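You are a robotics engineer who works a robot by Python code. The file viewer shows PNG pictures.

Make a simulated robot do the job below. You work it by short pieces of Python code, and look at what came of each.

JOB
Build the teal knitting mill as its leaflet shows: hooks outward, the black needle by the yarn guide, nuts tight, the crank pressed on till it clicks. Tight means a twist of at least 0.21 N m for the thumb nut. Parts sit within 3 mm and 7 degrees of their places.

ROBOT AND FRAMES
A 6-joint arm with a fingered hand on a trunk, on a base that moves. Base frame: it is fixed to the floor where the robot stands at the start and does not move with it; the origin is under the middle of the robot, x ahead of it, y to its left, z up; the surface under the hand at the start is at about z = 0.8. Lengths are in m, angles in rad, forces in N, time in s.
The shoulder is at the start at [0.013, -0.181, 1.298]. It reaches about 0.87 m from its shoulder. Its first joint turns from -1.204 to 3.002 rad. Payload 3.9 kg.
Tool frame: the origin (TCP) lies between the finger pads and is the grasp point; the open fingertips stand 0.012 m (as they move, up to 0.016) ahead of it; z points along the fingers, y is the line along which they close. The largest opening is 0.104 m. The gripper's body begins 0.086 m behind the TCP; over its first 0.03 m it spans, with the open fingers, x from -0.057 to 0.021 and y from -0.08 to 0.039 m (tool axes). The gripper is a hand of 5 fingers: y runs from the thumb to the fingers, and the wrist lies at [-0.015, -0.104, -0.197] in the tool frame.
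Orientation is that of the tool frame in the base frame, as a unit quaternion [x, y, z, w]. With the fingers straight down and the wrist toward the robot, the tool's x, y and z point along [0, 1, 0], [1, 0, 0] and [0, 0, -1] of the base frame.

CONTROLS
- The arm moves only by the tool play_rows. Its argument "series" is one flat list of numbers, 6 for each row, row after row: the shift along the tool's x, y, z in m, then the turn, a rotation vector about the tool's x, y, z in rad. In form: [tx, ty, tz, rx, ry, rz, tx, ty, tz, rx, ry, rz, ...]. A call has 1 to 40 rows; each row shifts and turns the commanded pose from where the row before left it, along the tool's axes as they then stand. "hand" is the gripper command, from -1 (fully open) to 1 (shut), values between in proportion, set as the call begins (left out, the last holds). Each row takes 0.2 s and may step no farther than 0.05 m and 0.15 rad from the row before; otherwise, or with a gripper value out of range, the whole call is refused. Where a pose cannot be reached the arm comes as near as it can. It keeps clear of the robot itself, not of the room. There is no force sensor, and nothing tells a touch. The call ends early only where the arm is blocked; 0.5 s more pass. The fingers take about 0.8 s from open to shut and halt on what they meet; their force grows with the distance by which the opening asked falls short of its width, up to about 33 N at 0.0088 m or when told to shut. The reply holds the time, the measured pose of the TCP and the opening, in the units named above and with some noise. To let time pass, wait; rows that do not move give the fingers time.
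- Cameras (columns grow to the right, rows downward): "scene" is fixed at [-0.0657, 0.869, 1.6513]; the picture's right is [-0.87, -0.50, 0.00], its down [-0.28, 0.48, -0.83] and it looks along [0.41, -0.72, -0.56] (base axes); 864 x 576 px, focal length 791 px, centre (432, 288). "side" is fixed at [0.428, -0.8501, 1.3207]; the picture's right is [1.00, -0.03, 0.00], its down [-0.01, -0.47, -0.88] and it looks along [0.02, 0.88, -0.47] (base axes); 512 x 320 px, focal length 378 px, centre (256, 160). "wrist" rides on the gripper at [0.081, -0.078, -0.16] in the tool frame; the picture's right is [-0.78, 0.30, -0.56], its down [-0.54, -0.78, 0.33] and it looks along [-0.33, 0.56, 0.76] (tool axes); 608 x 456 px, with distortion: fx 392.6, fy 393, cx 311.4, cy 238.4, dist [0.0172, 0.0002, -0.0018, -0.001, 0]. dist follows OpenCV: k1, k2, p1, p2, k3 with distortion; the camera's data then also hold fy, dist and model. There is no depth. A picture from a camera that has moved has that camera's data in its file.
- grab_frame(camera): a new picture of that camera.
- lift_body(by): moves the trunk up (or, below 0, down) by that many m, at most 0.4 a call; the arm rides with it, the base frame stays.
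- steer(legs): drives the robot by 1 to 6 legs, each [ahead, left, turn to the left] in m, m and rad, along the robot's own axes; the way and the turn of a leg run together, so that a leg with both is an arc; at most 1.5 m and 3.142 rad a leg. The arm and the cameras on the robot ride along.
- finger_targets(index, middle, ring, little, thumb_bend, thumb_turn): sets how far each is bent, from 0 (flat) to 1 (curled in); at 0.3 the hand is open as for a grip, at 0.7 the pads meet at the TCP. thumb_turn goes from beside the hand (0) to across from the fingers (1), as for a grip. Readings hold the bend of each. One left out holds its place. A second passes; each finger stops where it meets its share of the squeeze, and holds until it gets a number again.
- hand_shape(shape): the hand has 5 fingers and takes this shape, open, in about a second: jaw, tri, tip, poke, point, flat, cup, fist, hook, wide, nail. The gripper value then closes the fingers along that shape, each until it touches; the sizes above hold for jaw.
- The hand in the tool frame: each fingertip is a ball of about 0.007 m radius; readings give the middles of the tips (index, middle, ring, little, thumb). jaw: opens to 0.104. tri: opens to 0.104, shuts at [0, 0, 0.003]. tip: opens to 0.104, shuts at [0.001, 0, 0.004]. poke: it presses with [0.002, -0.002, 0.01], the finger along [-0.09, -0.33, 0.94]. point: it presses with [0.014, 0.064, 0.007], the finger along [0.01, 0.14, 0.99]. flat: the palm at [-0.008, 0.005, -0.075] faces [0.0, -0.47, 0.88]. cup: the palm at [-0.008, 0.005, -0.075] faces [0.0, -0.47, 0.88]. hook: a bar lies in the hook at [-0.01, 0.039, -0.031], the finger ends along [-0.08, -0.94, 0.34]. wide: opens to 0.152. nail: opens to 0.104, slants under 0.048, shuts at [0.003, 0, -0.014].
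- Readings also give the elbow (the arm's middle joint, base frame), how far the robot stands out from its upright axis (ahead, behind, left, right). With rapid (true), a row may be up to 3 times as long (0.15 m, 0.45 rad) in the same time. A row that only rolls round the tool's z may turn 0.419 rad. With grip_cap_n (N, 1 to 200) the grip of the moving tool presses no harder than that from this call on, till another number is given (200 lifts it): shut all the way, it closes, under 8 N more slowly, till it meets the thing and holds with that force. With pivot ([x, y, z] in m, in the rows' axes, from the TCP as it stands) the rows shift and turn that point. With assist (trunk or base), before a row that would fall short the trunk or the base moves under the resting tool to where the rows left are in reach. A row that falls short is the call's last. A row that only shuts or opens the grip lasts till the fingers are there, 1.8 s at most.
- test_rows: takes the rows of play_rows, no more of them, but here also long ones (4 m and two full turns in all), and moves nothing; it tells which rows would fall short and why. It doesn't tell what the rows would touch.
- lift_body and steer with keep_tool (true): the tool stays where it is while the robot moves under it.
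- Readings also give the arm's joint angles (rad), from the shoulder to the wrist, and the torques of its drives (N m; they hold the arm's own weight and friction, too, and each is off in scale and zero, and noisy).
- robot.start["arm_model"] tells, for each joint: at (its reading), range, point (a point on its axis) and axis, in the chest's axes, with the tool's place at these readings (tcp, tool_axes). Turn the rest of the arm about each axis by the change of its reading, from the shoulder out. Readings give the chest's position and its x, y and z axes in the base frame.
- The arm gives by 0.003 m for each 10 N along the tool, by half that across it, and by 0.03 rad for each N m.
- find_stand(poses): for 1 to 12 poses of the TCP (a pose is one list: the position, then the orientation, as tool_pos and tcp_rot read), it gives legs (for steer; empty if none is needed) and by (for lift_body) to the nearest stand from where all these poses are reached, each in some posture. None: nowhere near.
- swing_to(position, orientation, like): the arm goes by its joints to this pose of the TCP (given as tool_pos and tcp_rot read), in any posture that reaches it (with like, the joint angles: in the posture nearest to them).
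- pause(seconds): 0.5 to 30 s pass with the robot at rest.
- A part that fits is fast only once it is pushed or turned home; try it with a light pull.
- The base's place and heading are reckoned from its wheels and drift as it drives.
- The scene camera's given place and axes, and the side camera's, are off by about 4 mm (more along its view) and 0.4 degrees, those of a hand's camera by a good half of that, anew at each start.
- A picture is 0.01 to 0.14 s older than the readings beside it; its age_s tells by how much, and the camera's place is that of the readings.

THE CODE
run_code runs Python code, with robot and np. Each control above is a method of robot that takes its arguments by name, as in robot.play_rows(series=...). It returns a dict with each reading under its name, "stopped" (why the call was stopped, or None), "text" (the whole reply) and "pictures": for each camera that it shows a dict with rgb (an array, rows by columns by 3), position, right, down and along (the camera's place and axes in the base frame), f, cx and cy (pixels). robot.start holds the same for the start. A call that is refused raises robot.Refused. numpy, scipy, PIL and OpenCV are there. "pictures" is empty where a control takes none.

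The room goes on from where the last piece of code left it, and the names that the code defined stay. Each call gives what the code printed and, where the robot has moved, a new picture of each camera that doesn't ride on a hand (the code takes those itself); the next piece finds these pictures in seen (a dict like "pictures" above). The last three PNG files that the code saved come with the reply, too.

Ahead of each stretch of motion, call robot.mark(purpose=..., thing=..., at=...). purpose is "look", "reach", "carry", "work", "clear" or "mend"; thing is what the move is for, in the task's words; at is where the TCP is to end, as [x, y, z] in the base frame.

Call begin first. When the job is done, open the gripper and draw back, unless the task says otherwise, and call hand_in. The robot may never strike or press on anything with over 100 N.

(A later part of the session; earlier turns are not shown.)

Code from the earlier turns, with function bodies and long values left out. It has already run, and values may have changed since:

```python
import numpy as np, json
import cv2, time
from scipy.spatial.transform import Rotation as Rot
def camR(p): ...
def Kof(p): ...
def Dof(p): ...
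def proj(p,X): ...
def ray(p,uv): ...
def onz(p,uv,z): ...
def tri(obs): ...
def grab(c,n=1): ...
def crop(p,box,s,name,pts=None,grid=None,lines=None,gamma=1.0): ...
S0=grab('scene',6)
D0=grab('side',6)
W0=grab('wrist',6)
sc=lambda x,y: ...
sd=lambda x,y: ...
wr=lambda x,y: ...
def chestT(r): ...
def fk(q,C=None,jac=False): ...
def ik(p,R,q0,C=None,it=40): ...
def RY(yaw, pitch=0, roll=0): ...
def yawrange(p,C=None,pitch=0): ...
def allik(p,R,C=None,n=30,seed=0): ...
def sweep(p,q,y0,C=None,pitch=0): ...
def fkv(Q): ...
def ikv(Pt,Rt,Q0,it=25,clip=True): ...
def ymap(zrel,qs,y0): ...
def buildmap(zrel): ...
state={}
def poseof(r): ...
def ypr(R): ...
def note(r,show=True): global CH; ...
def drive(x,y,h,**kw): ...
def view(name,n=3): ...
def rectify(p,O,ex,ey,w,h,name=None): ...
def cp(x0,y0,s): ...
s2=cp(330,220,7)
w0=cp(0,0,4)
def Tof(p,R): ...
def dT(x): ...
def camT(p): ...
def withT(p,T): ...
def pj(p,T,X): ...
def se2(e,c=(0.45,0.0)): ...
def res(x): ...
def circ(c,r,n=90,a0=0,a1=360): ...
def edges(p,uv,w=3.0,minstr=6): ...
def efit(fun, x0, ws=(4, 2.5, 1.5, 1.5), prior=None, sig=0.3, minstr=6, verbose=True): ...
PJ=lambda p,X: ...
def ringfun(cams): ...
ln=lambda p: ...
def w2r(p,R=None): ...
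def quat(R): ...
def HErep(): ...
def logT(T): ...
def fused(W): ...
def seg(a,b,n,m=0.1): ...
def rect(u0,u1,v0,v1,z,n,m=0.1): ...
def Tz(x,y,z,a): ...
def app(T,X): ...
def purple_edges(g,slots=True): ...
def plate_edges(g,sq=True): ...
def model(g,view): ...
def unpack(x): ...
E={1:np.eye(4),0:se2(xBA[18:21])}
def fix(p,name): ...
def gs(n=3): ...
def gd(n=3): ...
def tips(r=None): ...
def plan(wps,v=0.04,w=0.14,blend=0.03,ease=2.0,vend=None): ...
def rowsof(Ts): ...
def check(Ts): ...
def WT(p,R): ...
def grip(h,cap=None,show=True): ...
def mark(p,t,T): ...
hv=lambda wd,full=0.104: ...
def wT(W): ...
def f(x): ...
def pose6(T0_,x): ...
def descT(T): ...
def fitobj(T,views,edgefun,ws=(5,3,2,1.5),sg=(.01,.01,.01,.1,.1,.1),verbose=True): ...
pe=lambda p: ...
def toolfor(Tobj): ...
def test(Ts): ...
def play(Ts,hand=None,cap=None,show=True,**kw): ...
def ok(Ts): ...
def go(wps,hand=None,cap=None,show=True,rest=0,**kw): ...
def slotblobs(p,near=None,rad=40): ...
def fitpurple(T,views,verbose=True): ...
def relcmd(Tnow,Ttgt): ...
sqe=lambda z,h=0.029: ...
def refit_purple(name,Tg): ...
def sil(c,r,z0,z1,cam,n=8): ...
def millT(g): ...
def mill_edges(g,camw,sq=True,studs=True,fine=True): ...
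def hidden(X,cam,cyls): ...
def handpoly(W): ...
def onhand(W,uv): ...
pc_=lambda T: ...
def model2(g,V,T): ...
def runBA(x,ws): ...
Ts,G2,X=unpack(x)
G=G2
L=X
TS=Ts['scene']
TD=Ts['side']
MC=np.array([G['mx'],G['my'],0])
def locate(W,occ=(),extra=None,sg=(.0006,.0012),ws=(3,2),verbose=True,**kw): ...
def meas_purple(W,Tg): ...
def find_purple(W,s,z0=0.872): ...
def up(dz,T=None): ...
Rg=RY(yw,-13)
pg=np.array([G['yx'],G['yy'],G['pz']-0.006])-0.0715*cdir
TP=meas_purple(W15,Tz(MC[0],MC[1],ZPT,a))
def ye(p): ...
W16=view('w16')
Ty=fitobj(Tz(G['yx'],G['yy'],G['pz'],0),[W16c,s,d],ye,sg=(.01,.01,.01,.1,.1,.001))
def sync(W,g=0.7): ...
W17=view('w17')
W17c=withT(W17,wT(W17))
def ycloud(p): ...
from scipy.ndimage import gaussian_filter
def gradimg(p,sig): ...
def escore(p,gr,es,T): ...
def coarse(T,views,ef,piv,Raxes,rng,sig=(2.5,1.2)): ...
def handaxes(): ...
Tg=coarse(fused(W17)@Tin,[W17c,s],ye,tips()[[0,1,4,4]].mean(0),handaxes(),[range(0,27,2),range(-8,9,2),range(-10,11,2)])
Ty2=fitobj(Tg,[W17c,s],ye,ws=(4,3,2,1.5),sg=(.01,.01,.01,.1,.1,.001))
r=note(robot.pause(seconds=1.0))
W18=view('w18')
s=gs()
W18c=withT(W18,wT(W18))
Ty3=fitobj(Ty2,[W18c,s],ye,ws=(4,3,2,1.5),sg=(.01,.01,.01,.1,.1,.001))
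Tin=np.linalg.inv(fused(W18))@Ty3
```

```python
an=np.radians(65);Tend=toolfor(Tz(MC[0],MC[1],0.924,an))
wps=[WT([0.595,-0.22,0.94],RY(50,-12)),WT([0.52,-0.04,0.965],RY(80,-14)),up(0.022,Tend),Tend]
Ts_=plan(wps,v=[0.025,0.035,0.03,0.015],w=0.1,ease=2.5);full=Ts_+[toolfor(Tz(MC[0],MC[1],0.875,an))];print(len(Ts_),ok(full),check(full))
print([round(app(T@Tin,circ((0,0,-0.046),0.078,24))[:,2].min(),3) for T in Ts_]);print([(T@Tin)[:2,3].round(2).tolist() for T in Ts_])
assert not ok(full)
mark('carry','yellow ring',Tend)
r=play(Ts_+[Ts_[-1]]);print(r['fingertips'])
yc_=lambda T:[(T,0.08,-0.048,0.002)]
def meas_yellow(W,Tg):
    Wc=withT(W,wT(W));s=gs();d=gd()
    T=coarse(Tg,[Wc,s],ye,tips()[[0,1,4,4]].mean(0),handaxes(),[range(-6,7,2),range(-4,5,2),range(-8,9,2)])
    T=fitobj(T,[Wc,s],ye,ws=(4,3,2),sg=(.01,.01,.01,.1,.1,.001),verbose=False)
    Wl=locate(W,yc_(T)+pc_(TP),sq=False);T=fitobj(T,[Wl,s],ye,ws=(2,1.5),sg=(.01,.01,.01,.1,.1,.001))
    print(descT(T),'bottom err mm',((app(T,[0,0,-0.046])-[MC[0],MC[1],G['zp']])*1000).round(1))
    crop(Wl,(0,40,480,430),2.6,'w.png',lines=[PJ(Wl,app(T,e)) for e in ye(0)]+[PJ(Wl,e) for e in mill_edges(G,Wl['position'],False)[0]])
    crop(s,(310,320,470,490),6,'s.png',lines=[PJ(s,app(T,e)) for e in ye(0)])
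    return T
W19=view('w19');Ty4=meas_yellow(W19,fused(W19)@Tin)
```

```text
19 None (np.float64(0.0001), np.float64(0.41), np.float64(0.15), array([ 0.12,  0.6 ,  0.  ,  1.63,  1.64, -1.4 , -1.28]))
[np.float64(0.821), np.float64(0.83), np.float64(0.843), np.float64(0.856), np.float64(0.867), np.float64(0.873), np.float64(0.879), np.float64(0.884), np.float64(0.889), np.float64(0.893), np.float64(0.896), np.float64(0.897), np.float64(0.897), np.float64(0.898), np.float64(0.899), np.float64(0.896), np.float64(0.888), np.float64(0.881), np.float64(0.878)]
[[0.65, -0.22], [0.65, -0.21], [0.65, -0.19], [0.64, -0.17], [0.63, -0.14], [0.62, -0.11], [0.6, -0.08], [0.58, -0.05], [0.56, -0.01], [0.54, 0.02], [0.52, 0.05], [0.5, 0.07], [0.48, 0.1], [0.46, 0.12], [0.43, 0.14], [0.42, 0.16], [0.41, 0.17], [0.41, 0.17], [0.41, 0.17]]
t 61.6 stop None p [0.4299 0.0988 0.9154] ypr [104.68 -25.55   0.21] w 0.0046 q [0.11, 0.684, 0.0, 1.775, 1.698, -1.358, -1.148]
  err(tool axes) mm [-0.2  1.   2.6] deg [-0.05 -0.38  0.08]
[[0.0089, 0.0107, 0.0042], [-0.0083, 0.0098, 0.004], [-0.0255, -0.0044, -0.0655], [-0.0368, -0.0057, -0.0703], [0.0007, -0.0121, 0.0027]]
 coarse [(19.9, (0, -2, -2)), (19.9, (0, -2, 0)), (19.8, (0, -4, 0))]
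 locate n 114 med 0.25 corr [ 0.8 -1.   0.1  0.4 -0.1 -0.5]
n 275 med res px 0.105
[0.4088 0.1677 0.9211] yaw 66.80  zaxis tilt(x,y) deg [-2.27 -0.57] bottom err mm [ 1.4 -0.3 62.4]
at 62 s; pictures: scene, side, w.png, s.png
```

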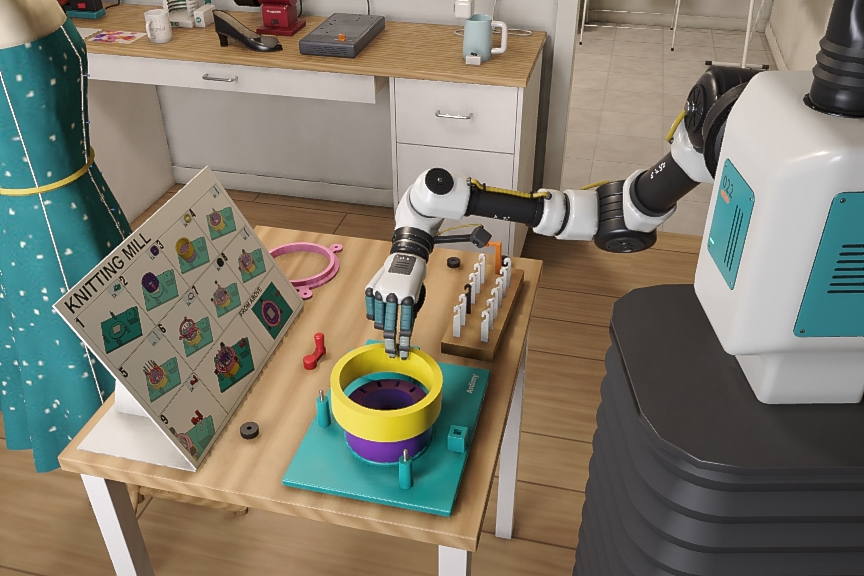

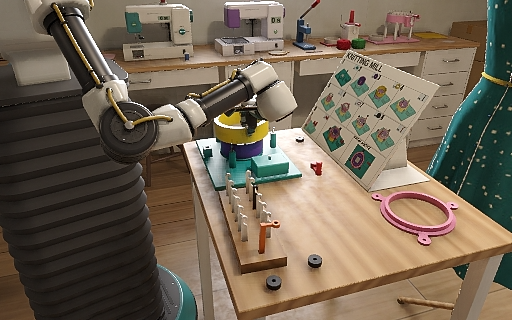

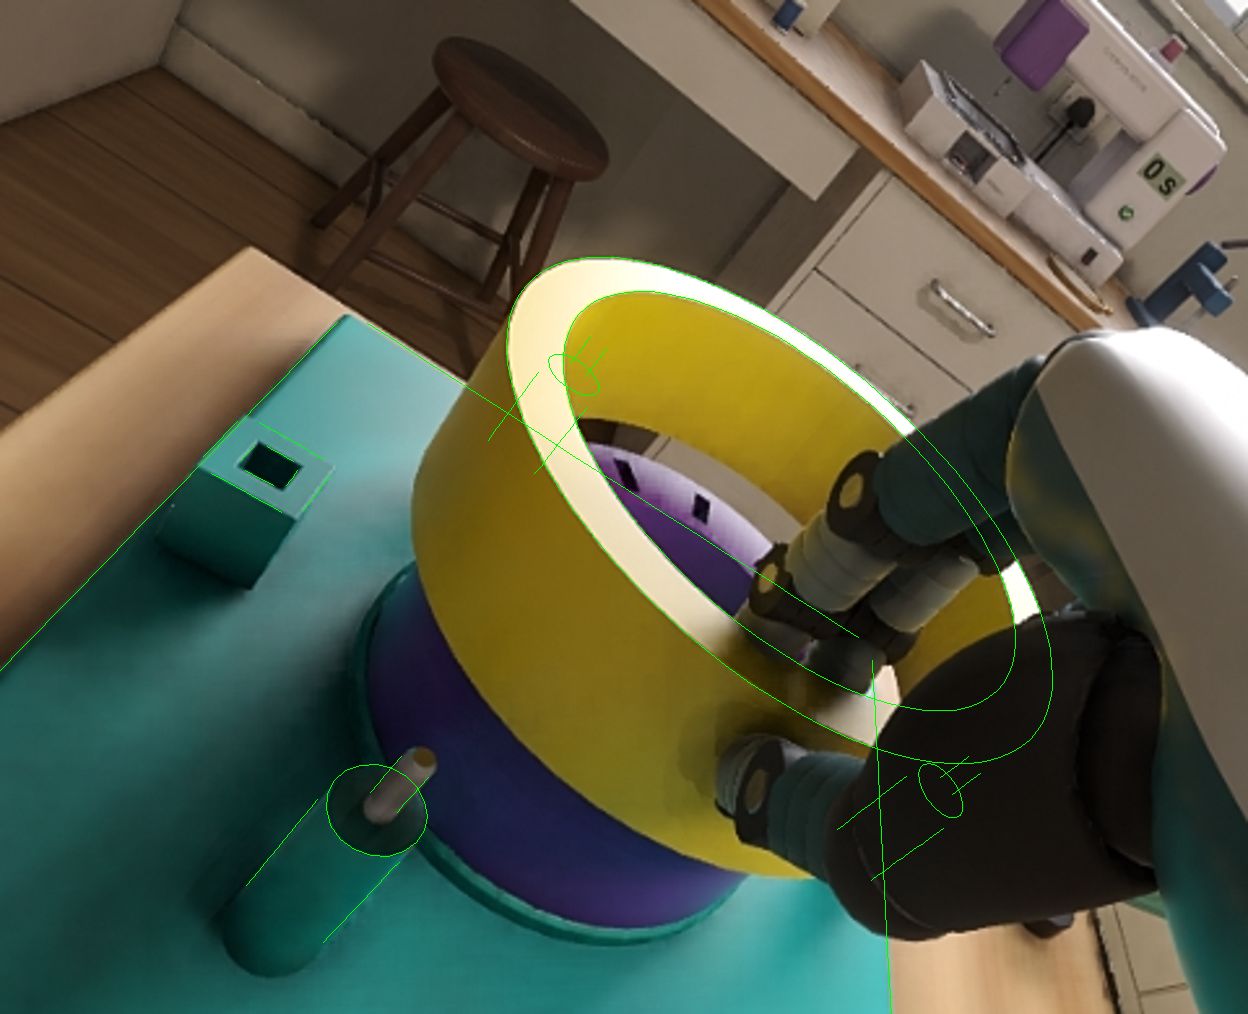

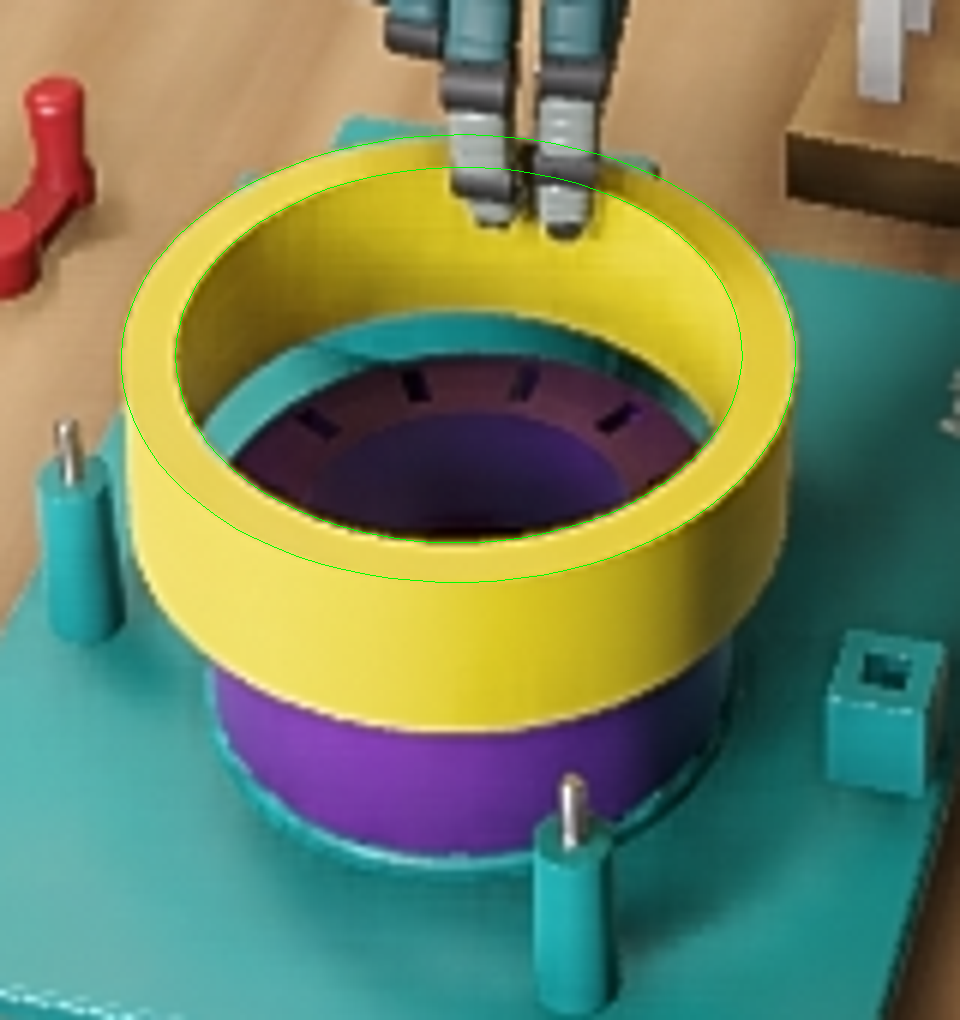

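```python
an=np.arctan2(Ty4[1,0],Ty4[0,0]);sync(W19)
Tin=np.linalg.inv(W19['Tt'])@Ty4
c1=relcmd(Ty4,Tz(MC[0],MC[1],0.916,an));c2=relcmd(Ty4,Tz(MC[0],MC[1],0.8825,an));mark('carry','yellow ring',c2)
r=go([c1,c2],v=[0.005,0.009],w=0.03,ease=1.5,rest=1);print(r['fingertips'],tips().round(4))
W20=view('w20');Ty5=meas_yellow(W20,fused(W20)@Tin)
```

```text
t 63.4 stop None p [0.4293 0.0976 0.8777] ypr [103.68 -25.38   3.06] w 0.0047 q [0.14, 0.602, 0.0, 1.642, 1.648, -1.424, -1.218]
  err(tool axes) mm [ 0.8 -0.1 -0.8] deg [ 0.11  0.2  -0.01]
[[0.0089, 0.0107, 0.0042], [-0.0083, 0.0098, 0.004], [-0.0255, -0.0044, -0.0655], [-0.0368, -0.0057, -0.0703], [0.0007, -0.0121, 0.0027]] [[0.4178 0.1064 0.8789]
 [0.4346 0.11   0.8779]
 [0.4649 0.0739 0.9337]
 [0.4768 0.0738 0.9369]
 [0.4308 0.0879 0.8701]]
 coarse [(19.5, (2, 0, 0)), (19.4, (2, -2, 2)), (19.4, (0, -2, 0))]
 locate n 113 med 0.2 corr [ 0.  -0.3  0.6  0.2 -0.3 -0.2]
n 277 med res px 0.129
[0.4098 0.1682 0.882 ] yaw 66.98  zaxis tilt(x,y) deg [-0.85  0.25] bottom err mm [ 1.2 -0.5 23.2]
at 63 s; pictures: scene, side, w.png, s.png
```

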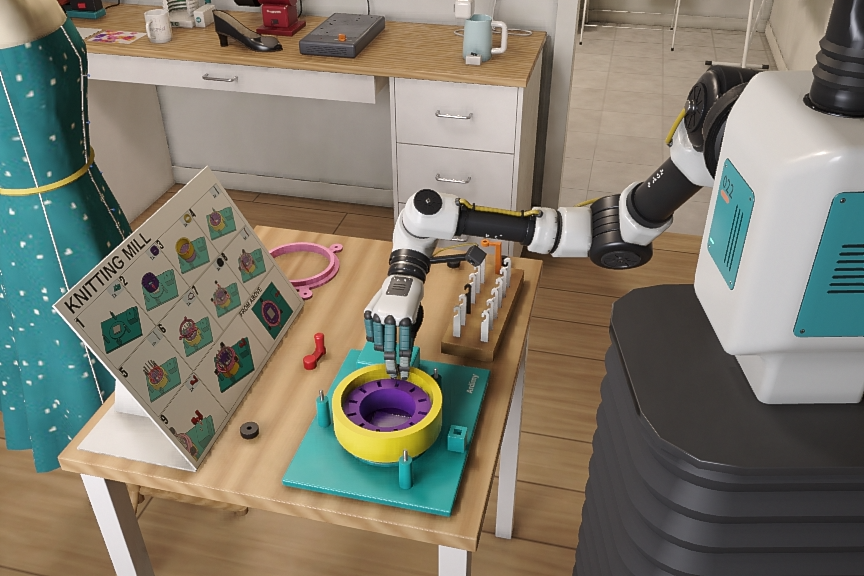

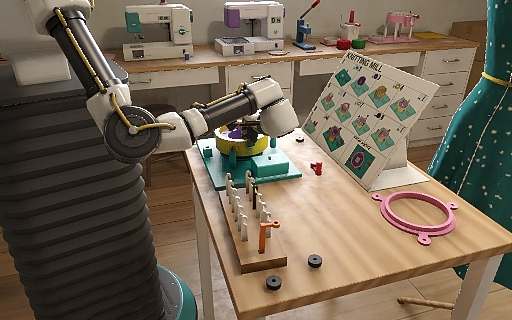

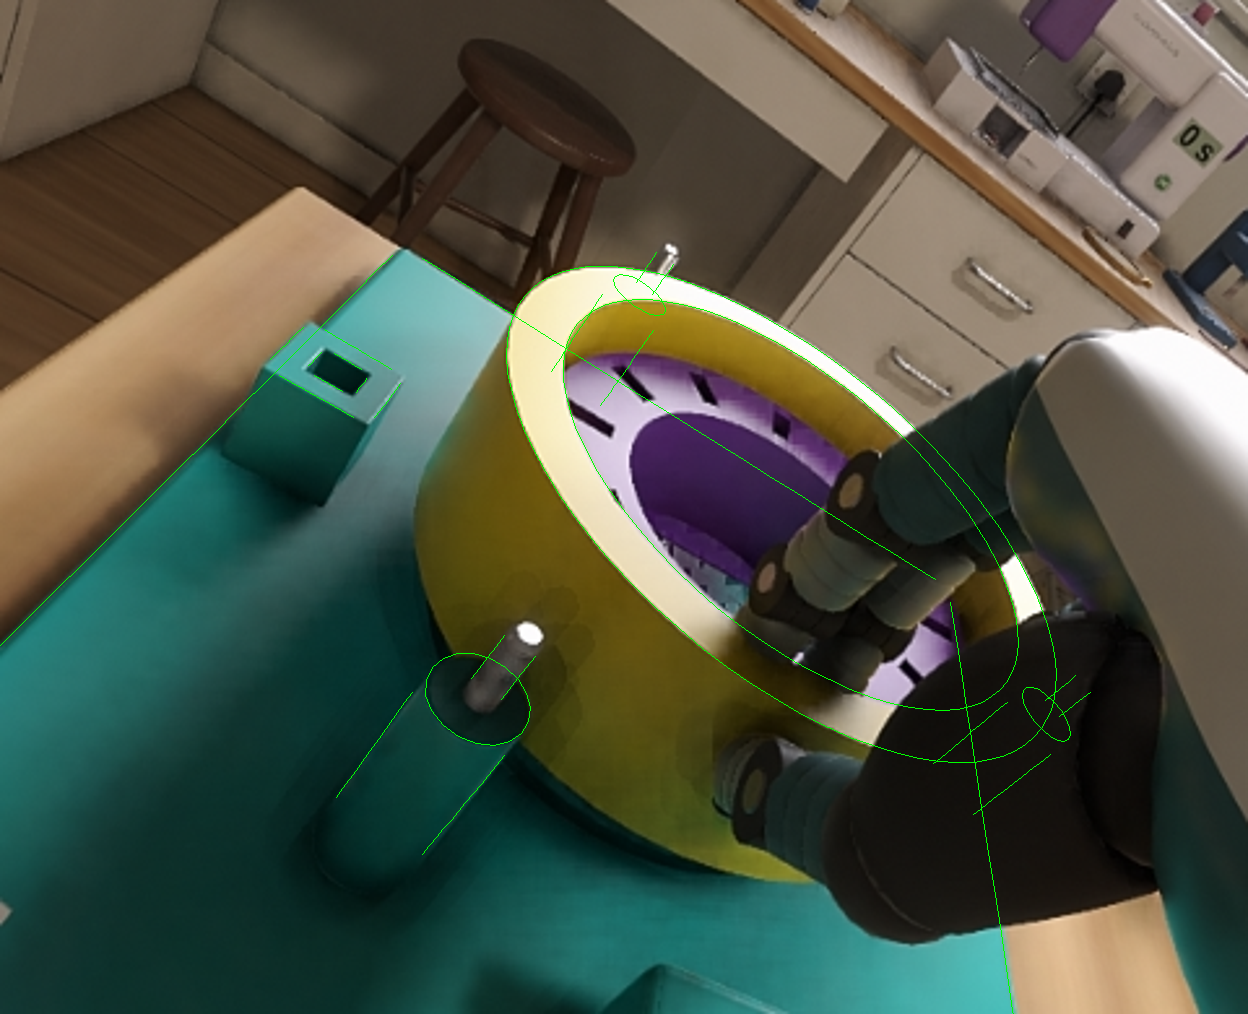

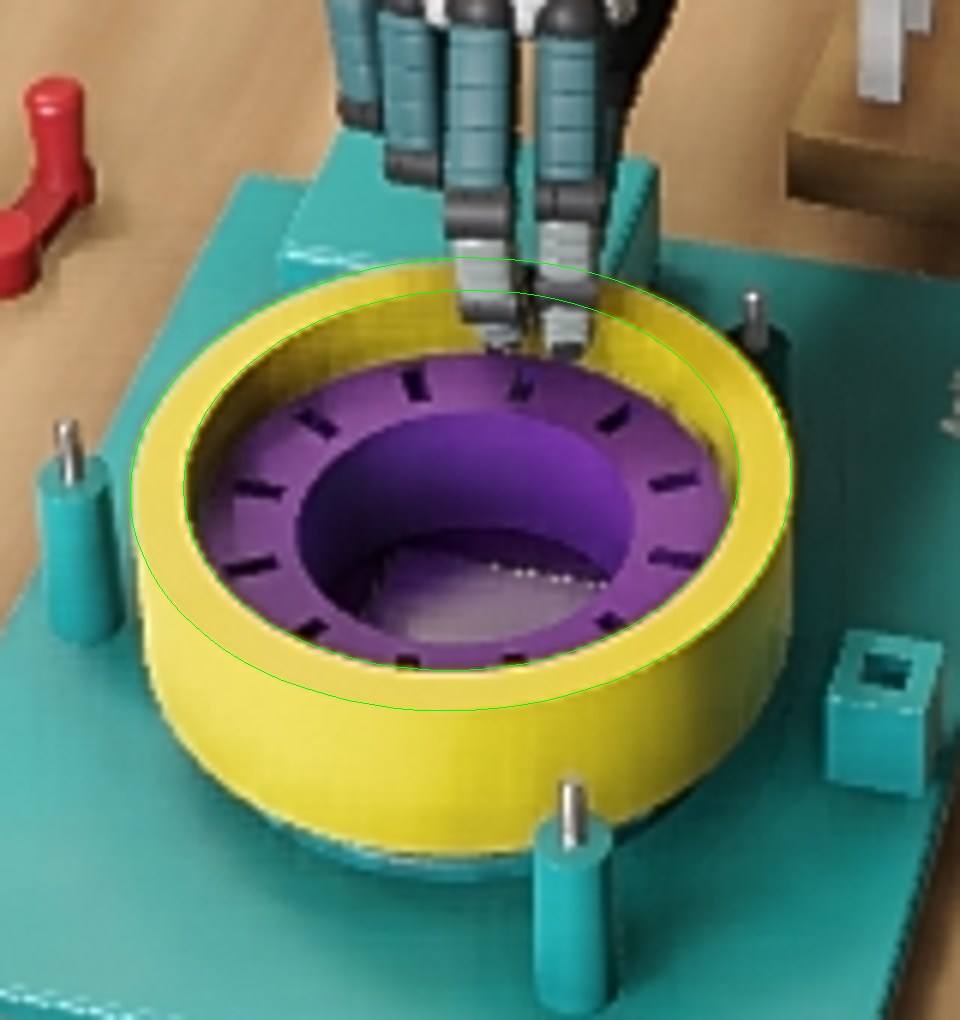

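```python
c=state['cmd'].copy();c[:3,3]+=[-0.001,0.0004,-0.0035]
r=go([c],v=0.003,ease=1)
mark('clear','yellow ring',c)
r=grip(hv(0.03))
W21=view('w21');s=gs();d=gd();W21l=locate(W21,[(Tz(MC[0],MC[1],0.866,0),0.08,-0.06,0)],sq=False)
TY=fitobj(Tz(MC[0],MC[1],0.859,0),[W21l,s],ye,ws=(6,4,3,2,1.5),sg=(.01,.01,.01,.1,.1,.001));print(descT(TY),MC)
TP=fitobj(TP,[W21l,s],pe,ws=(3,2,1.5));print(descT(TP))
crop(W21l,(0,40,480,430),2.6,'w.png',lines=[PJ(W21l,app(TY,e)) for e in ye(0)]+[PJ(W21l,app(TP,e)) for e in pe(W21l)])
crop(s,(310,330,470,490),6,'s.png',lines=[PJ(s,app(TY,e)) for e in ye(0)])
```

```text
t 64.1 stop None p [0.429  0.0972 0.8739] ypr [103.68 -25.38   3.06] w 0.0048 q [0.138, 0.599, 0.0, 1.637, 1.646, -1.422, -1.227]
  err(tool axes) mm [ 0.3 -1.1 -0.9] deg [ 0.11  0.2  -0.01]
t 65.6 stop None p [0.4286 0.0974 0.8735] ypr [103.79 -25.64   3.12] w 0.0306 q [0.138, 0.597, 0.0, 1.635, 1.646, -1.422, -1.229]
  err(tool axes) mm [ 0.6 -1.  -0.4] deg [-0.15  0.32 -0.12]
  bend [0.59, 0.58, 0.95, 0.97, 0.58, 1.0] tips [[0.0087, 0.022, 0.0042], [-0.0079, 0.023, 0.0044], [-0.0252, -0.0063, -0.0558], [-0.0361, -0.0085, -0.0618], [0.0004, -0.0244, 0.0031]]
 locate n 142 med 0.24 corr [-0.1 -0.   0.2 -0.1 -0.1  0.2]
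n 256 med res px 0.171
[0.4095 0.1688 0.8594] yaw -0.00  zaxis tilt(x,y) deg [-0.17 -0.07] [0.40921859 0.16845842 0.        ]
n 306 med res px 0.107
[0.4096 0.1681 0.8653] yaw 105.97  zaxis tilt(x,y) deg [-0.1  -0.13]
at 66 s; pictures: scene, side, w.png, s.png
```

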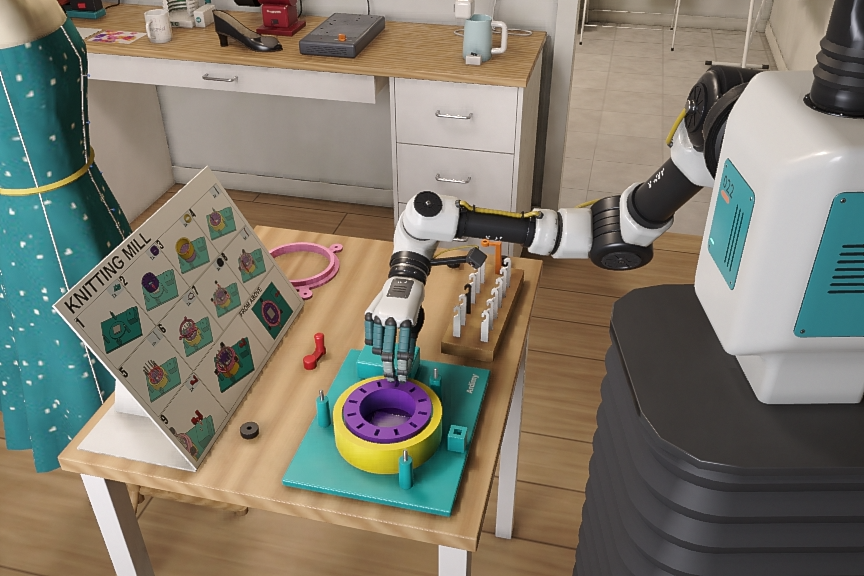

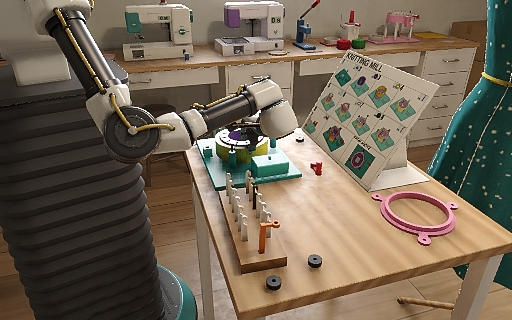

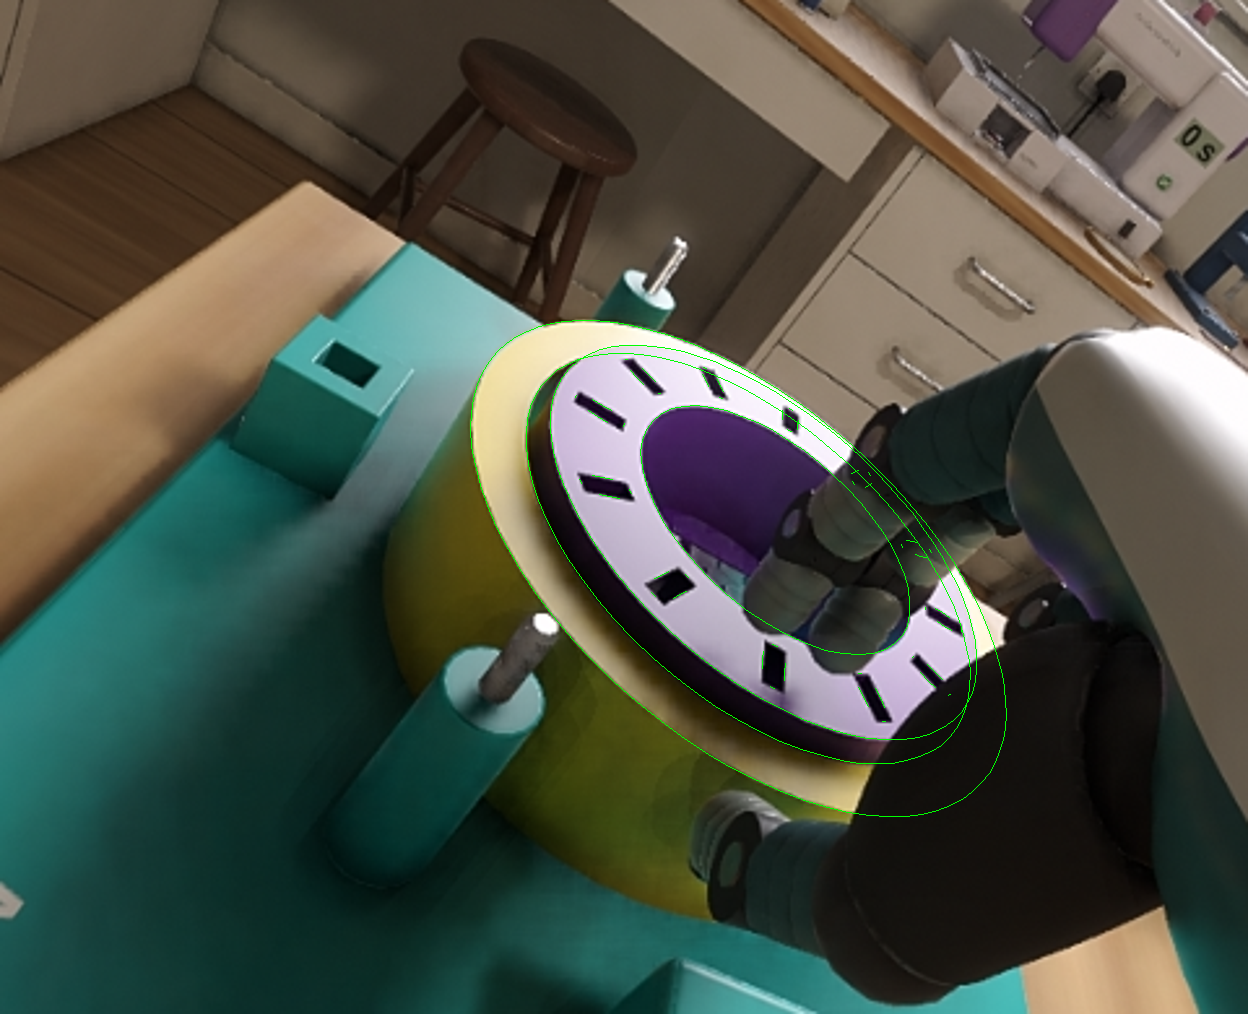

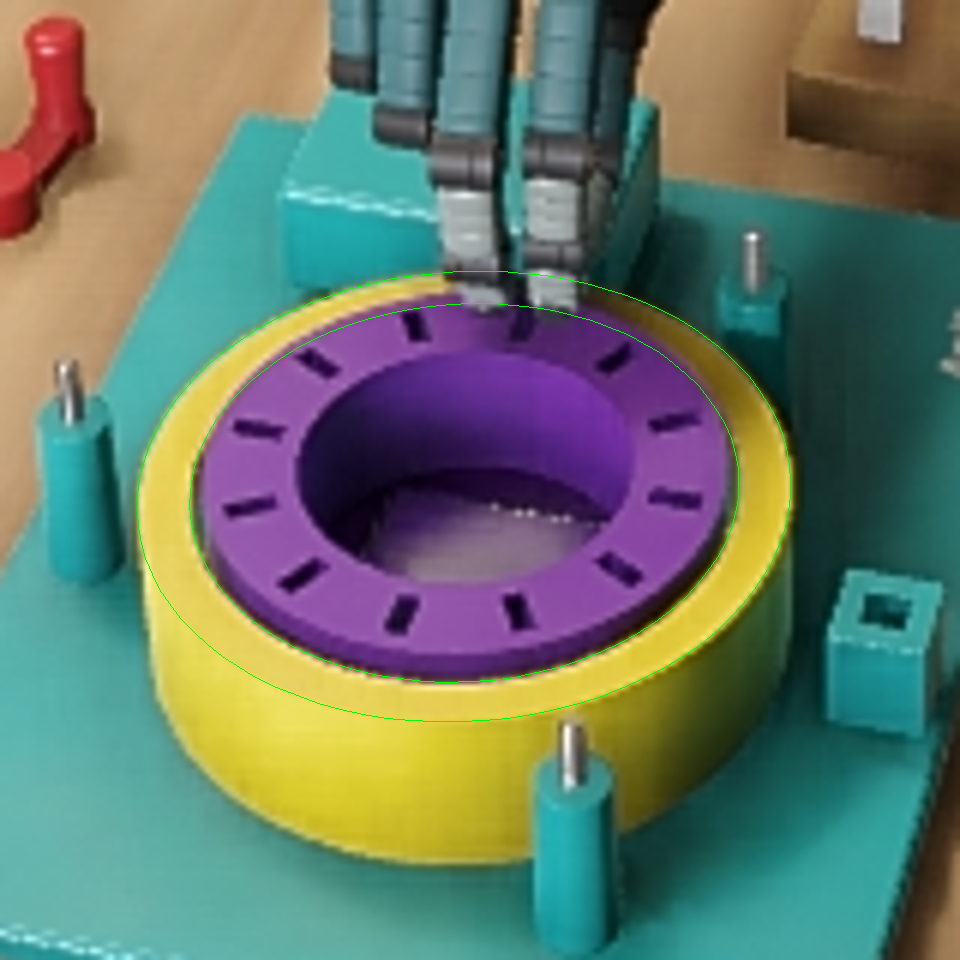

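```python
import re
def firstbad(Ts):
    b=test(Ts).get('would fall short')
    if not b:return None,None
    return int(re.search(r'row (\d+)',b).group(1))-1,b[b.find('('):][:70]
qn=np.array(state['r']['joint angles']);t0=time.time();LIM={}
for q4 in(1.2,2.1):
  for q1 in(-0.3,-0.1,0.1,0.3,0.5,0.7,0.9,1.1):
    qs=np.array([q1,0.4,0,q4,0.0,-1.4,0]);q2s=np.linspace(0.4,-0.38,14)
    path=[fk(qn+(qs-qn)*s_) for s_ in np.linspace(0.2,1,5)]+[fk(qs+[0,q2-0.4,0,0,0,0,0]) for q2 in q2s]
    try:
        i,why=firstbad(path);print(q4,q1,None if i is None else round(q2s[max(i-5,0)],2),why)
    except robot.Refused as ex:print(q4,q1,'refused',str(ex)[:80])
print(time.time()-t0)
```

```text
1.2 -0.3 0.04 (row 12: the arm would meet the robot's body; short by 0.01 m and 0.01
1.2 -0.1 -0.02 (row 13: the arm would meet the robot's body; short by 0.023 m and 0.0
1.2 0.1 -0.08 (row 14: the arm would meet the robot's body; short by 0.004 m and 0.0
1.2 0.3 -0.2 (row 16: the arm would meet the robot's body; short by 0.027 m and 0.0
1.2 0.5 -0.26 (row 17: the arm would meet the robot's body; short by 0.027 m and 0.0
1.2 0.7 -0.32 (row 18: the arm would meet the robot's body; short by 0.028 m and 0.0
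1.2 0.9 -0.38 (row 19: the arm would meet the robot's body; short by 0.034 m and 0.0
1.2 1.1 -0.38 (row 19: the arm would meet the robot's body; short by 0.006 m and 0.0
2.1 -0.3 -0.02 (row 13: the arm would meet the robot's body; short by 0.018 m and 0.0
2.1 -0.1 -0.02 (row 13: the arm would meet the robot's body; short by 0.018 m and 0.0
2.1 0.1 -0.08 (row 14: the arm would meet the robot's body; short by 0.006 m and 0.0
2.1 0.3 -0.2 (row 16: the arm would meet the robot's body; short by 0.02 m and 0.05
2.1 0.5 -0.26 (row 17: the arm would meet the robot's body; short by 0.019 m and 0.0
2.1 0.7 -0.32 (row 18: the arm would meet the robot's body; short by 0.02 m and 0.05
2.1 0.9 -0.38 (row 19: the arm would meet the robot's body; short by 0.024 m and 0.0
2.1 1.1 -0.38 (row 19: the arm would meet the robot's body; short by 0.007 m and 0.0
6.155648946762085
at 66 s; pictures: scene, side
```

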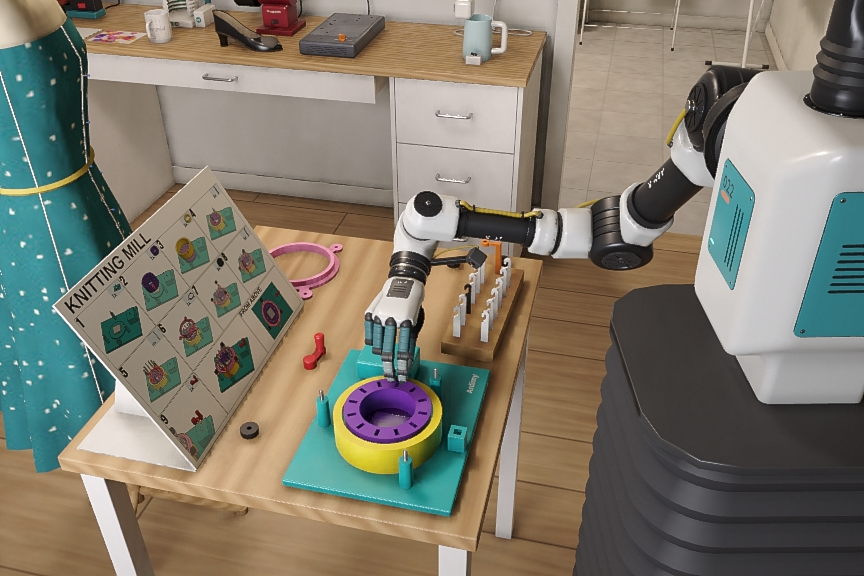

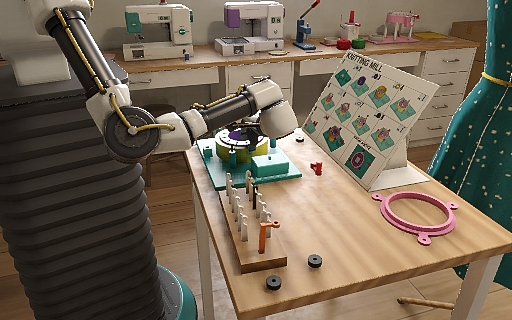

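```python
W0c=withT(W0,Ts['w0']);Sc=withT(S0,TS);Dc=withT(D0,TD)
ZR=L['rack--'][2];print(ZR)
Mi=np.linalg.inv(millT(G))
tw=[(88,815),(288,885),(468,947),(630,1000),(777,1050),(911,1095),(184,1105),(382,1157),(559,1205),(719,1250),(867,1290)]
ts=[(893,603),(930,526),(965,452),(998,378),(1031,308),(1063,241),(1122,558),(1154,482),(1186,406),(1215,336),(1243,270)]
tops=[tri([(W0c,w0(*a_)),(Sc,s2(*b_))]) for a_,b_ in zip(tw,ts)]
for t_,e_ in tops:print(app(Mi,t_).round(4),e_)
print(app(Mi,onz(Sc,[s2(861,815),s2(912,820),s2(1056,849),s2(1108,854)],ZR)).round(4))
print(app(Mi,onz(Sc,[s2(778,850),s2(1143,917),s2(1357,348)],ZR)).round(4))
print('guide',app(Mi,L['eye']).round(4),app(Mi,onz(W0c,[w0(945,1285)],ZR)).round(4))
for k in('nut1','nut2','nut3','shaft','hub','knob','pinkA','pinkB','pinkC'):print(k,app(Mi,L[k]).round(4))
crop(Sc,(440,235,520,350),11,'s.png',grid=10);crop(Dc,(215,160,290,275),10,'d.png',grid=10);crop(W0c,(0,190,150,330),8,'w.png',grid=10)
```

```text
0.8220841075323645
[-0.0495 -0.243   0.8842] [array([-0.5,  1. ]), array([-0.4, -0.2])]
[-0.0515 -0.2769  0.8837] [array([-0.3,  0.7]), array([-0.3, -0.2])]
[-0.0534 -0.3108  0.8833] [array([-0.2,  0.5]), array([-0.2, -0.1])]
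[-0.0551 -0.3442  0.8841] [array([-0.2,  0.4]), array([-0.2, -0.1])]
[-0.0571 -0.3774  0.8846] [array([-0.1,  0.2]), array([-0.1, -0.1])]
[-0.0592 -0.4103  0.8853] [array([-0.1,  0.3]), array([-0.1, -0.1])]
[-0.0989 -0.2743  0.8836] [array([-0.4,  0.9]), array([-0.4, -0.1])]
[-0.1007 -0.3079  0.8837] [array([-0.4,  1. ]), array([-0.5, -0.2])]
[-0.1029 -0.3412  0.8849] [array([-0.4,  1. ]), array([-0.4, -0.2])]
[-0.1048 -0.3745  0.885 ] [array([-0.2,  0.7]), array([-0.3, -0.1])]
[-0.1065 -0.4085  0.8843] [array([-0.2,  0.7]), array([-0.3, -0.1])]
[[-0.0438 -0.2395  0.8221]
 [-0.0563 -0.2404  0.8221]
 [-0.0924 -0.2372  0.8221]
 [-0.1049 -0.2381  0.8221]]
[[-0.0273 -0.2214  0.8221]
 [-0.1173 -0.2162  0.8221]
 [-0.131  -0.4747  0.8221]]
guide [-0.0573 -0.4531  0.8876] [[-0.0851 -0.452   0.8221]]
nut1 [0.2054 0.0366 0.8131]
nut2 [ 0.0106 -0.4911  0.8131]
nut3 [-0.0839 -0.5199  0.8132]
shaft [ 0.04   -0.1382  0.8586]
hub [ 0.176  -0.1355  0.8132]
knob [ 0.1714 -0.1729  0.8352]
pinkA [ 0.258  -0.3247  0.8055]
pinkB [ 0.2585 -0.4983  0.8055]
pinkC [ 0.4081 -0.411   0.8055]
at 66 s; pictures: s.png, d.png, w.png
```

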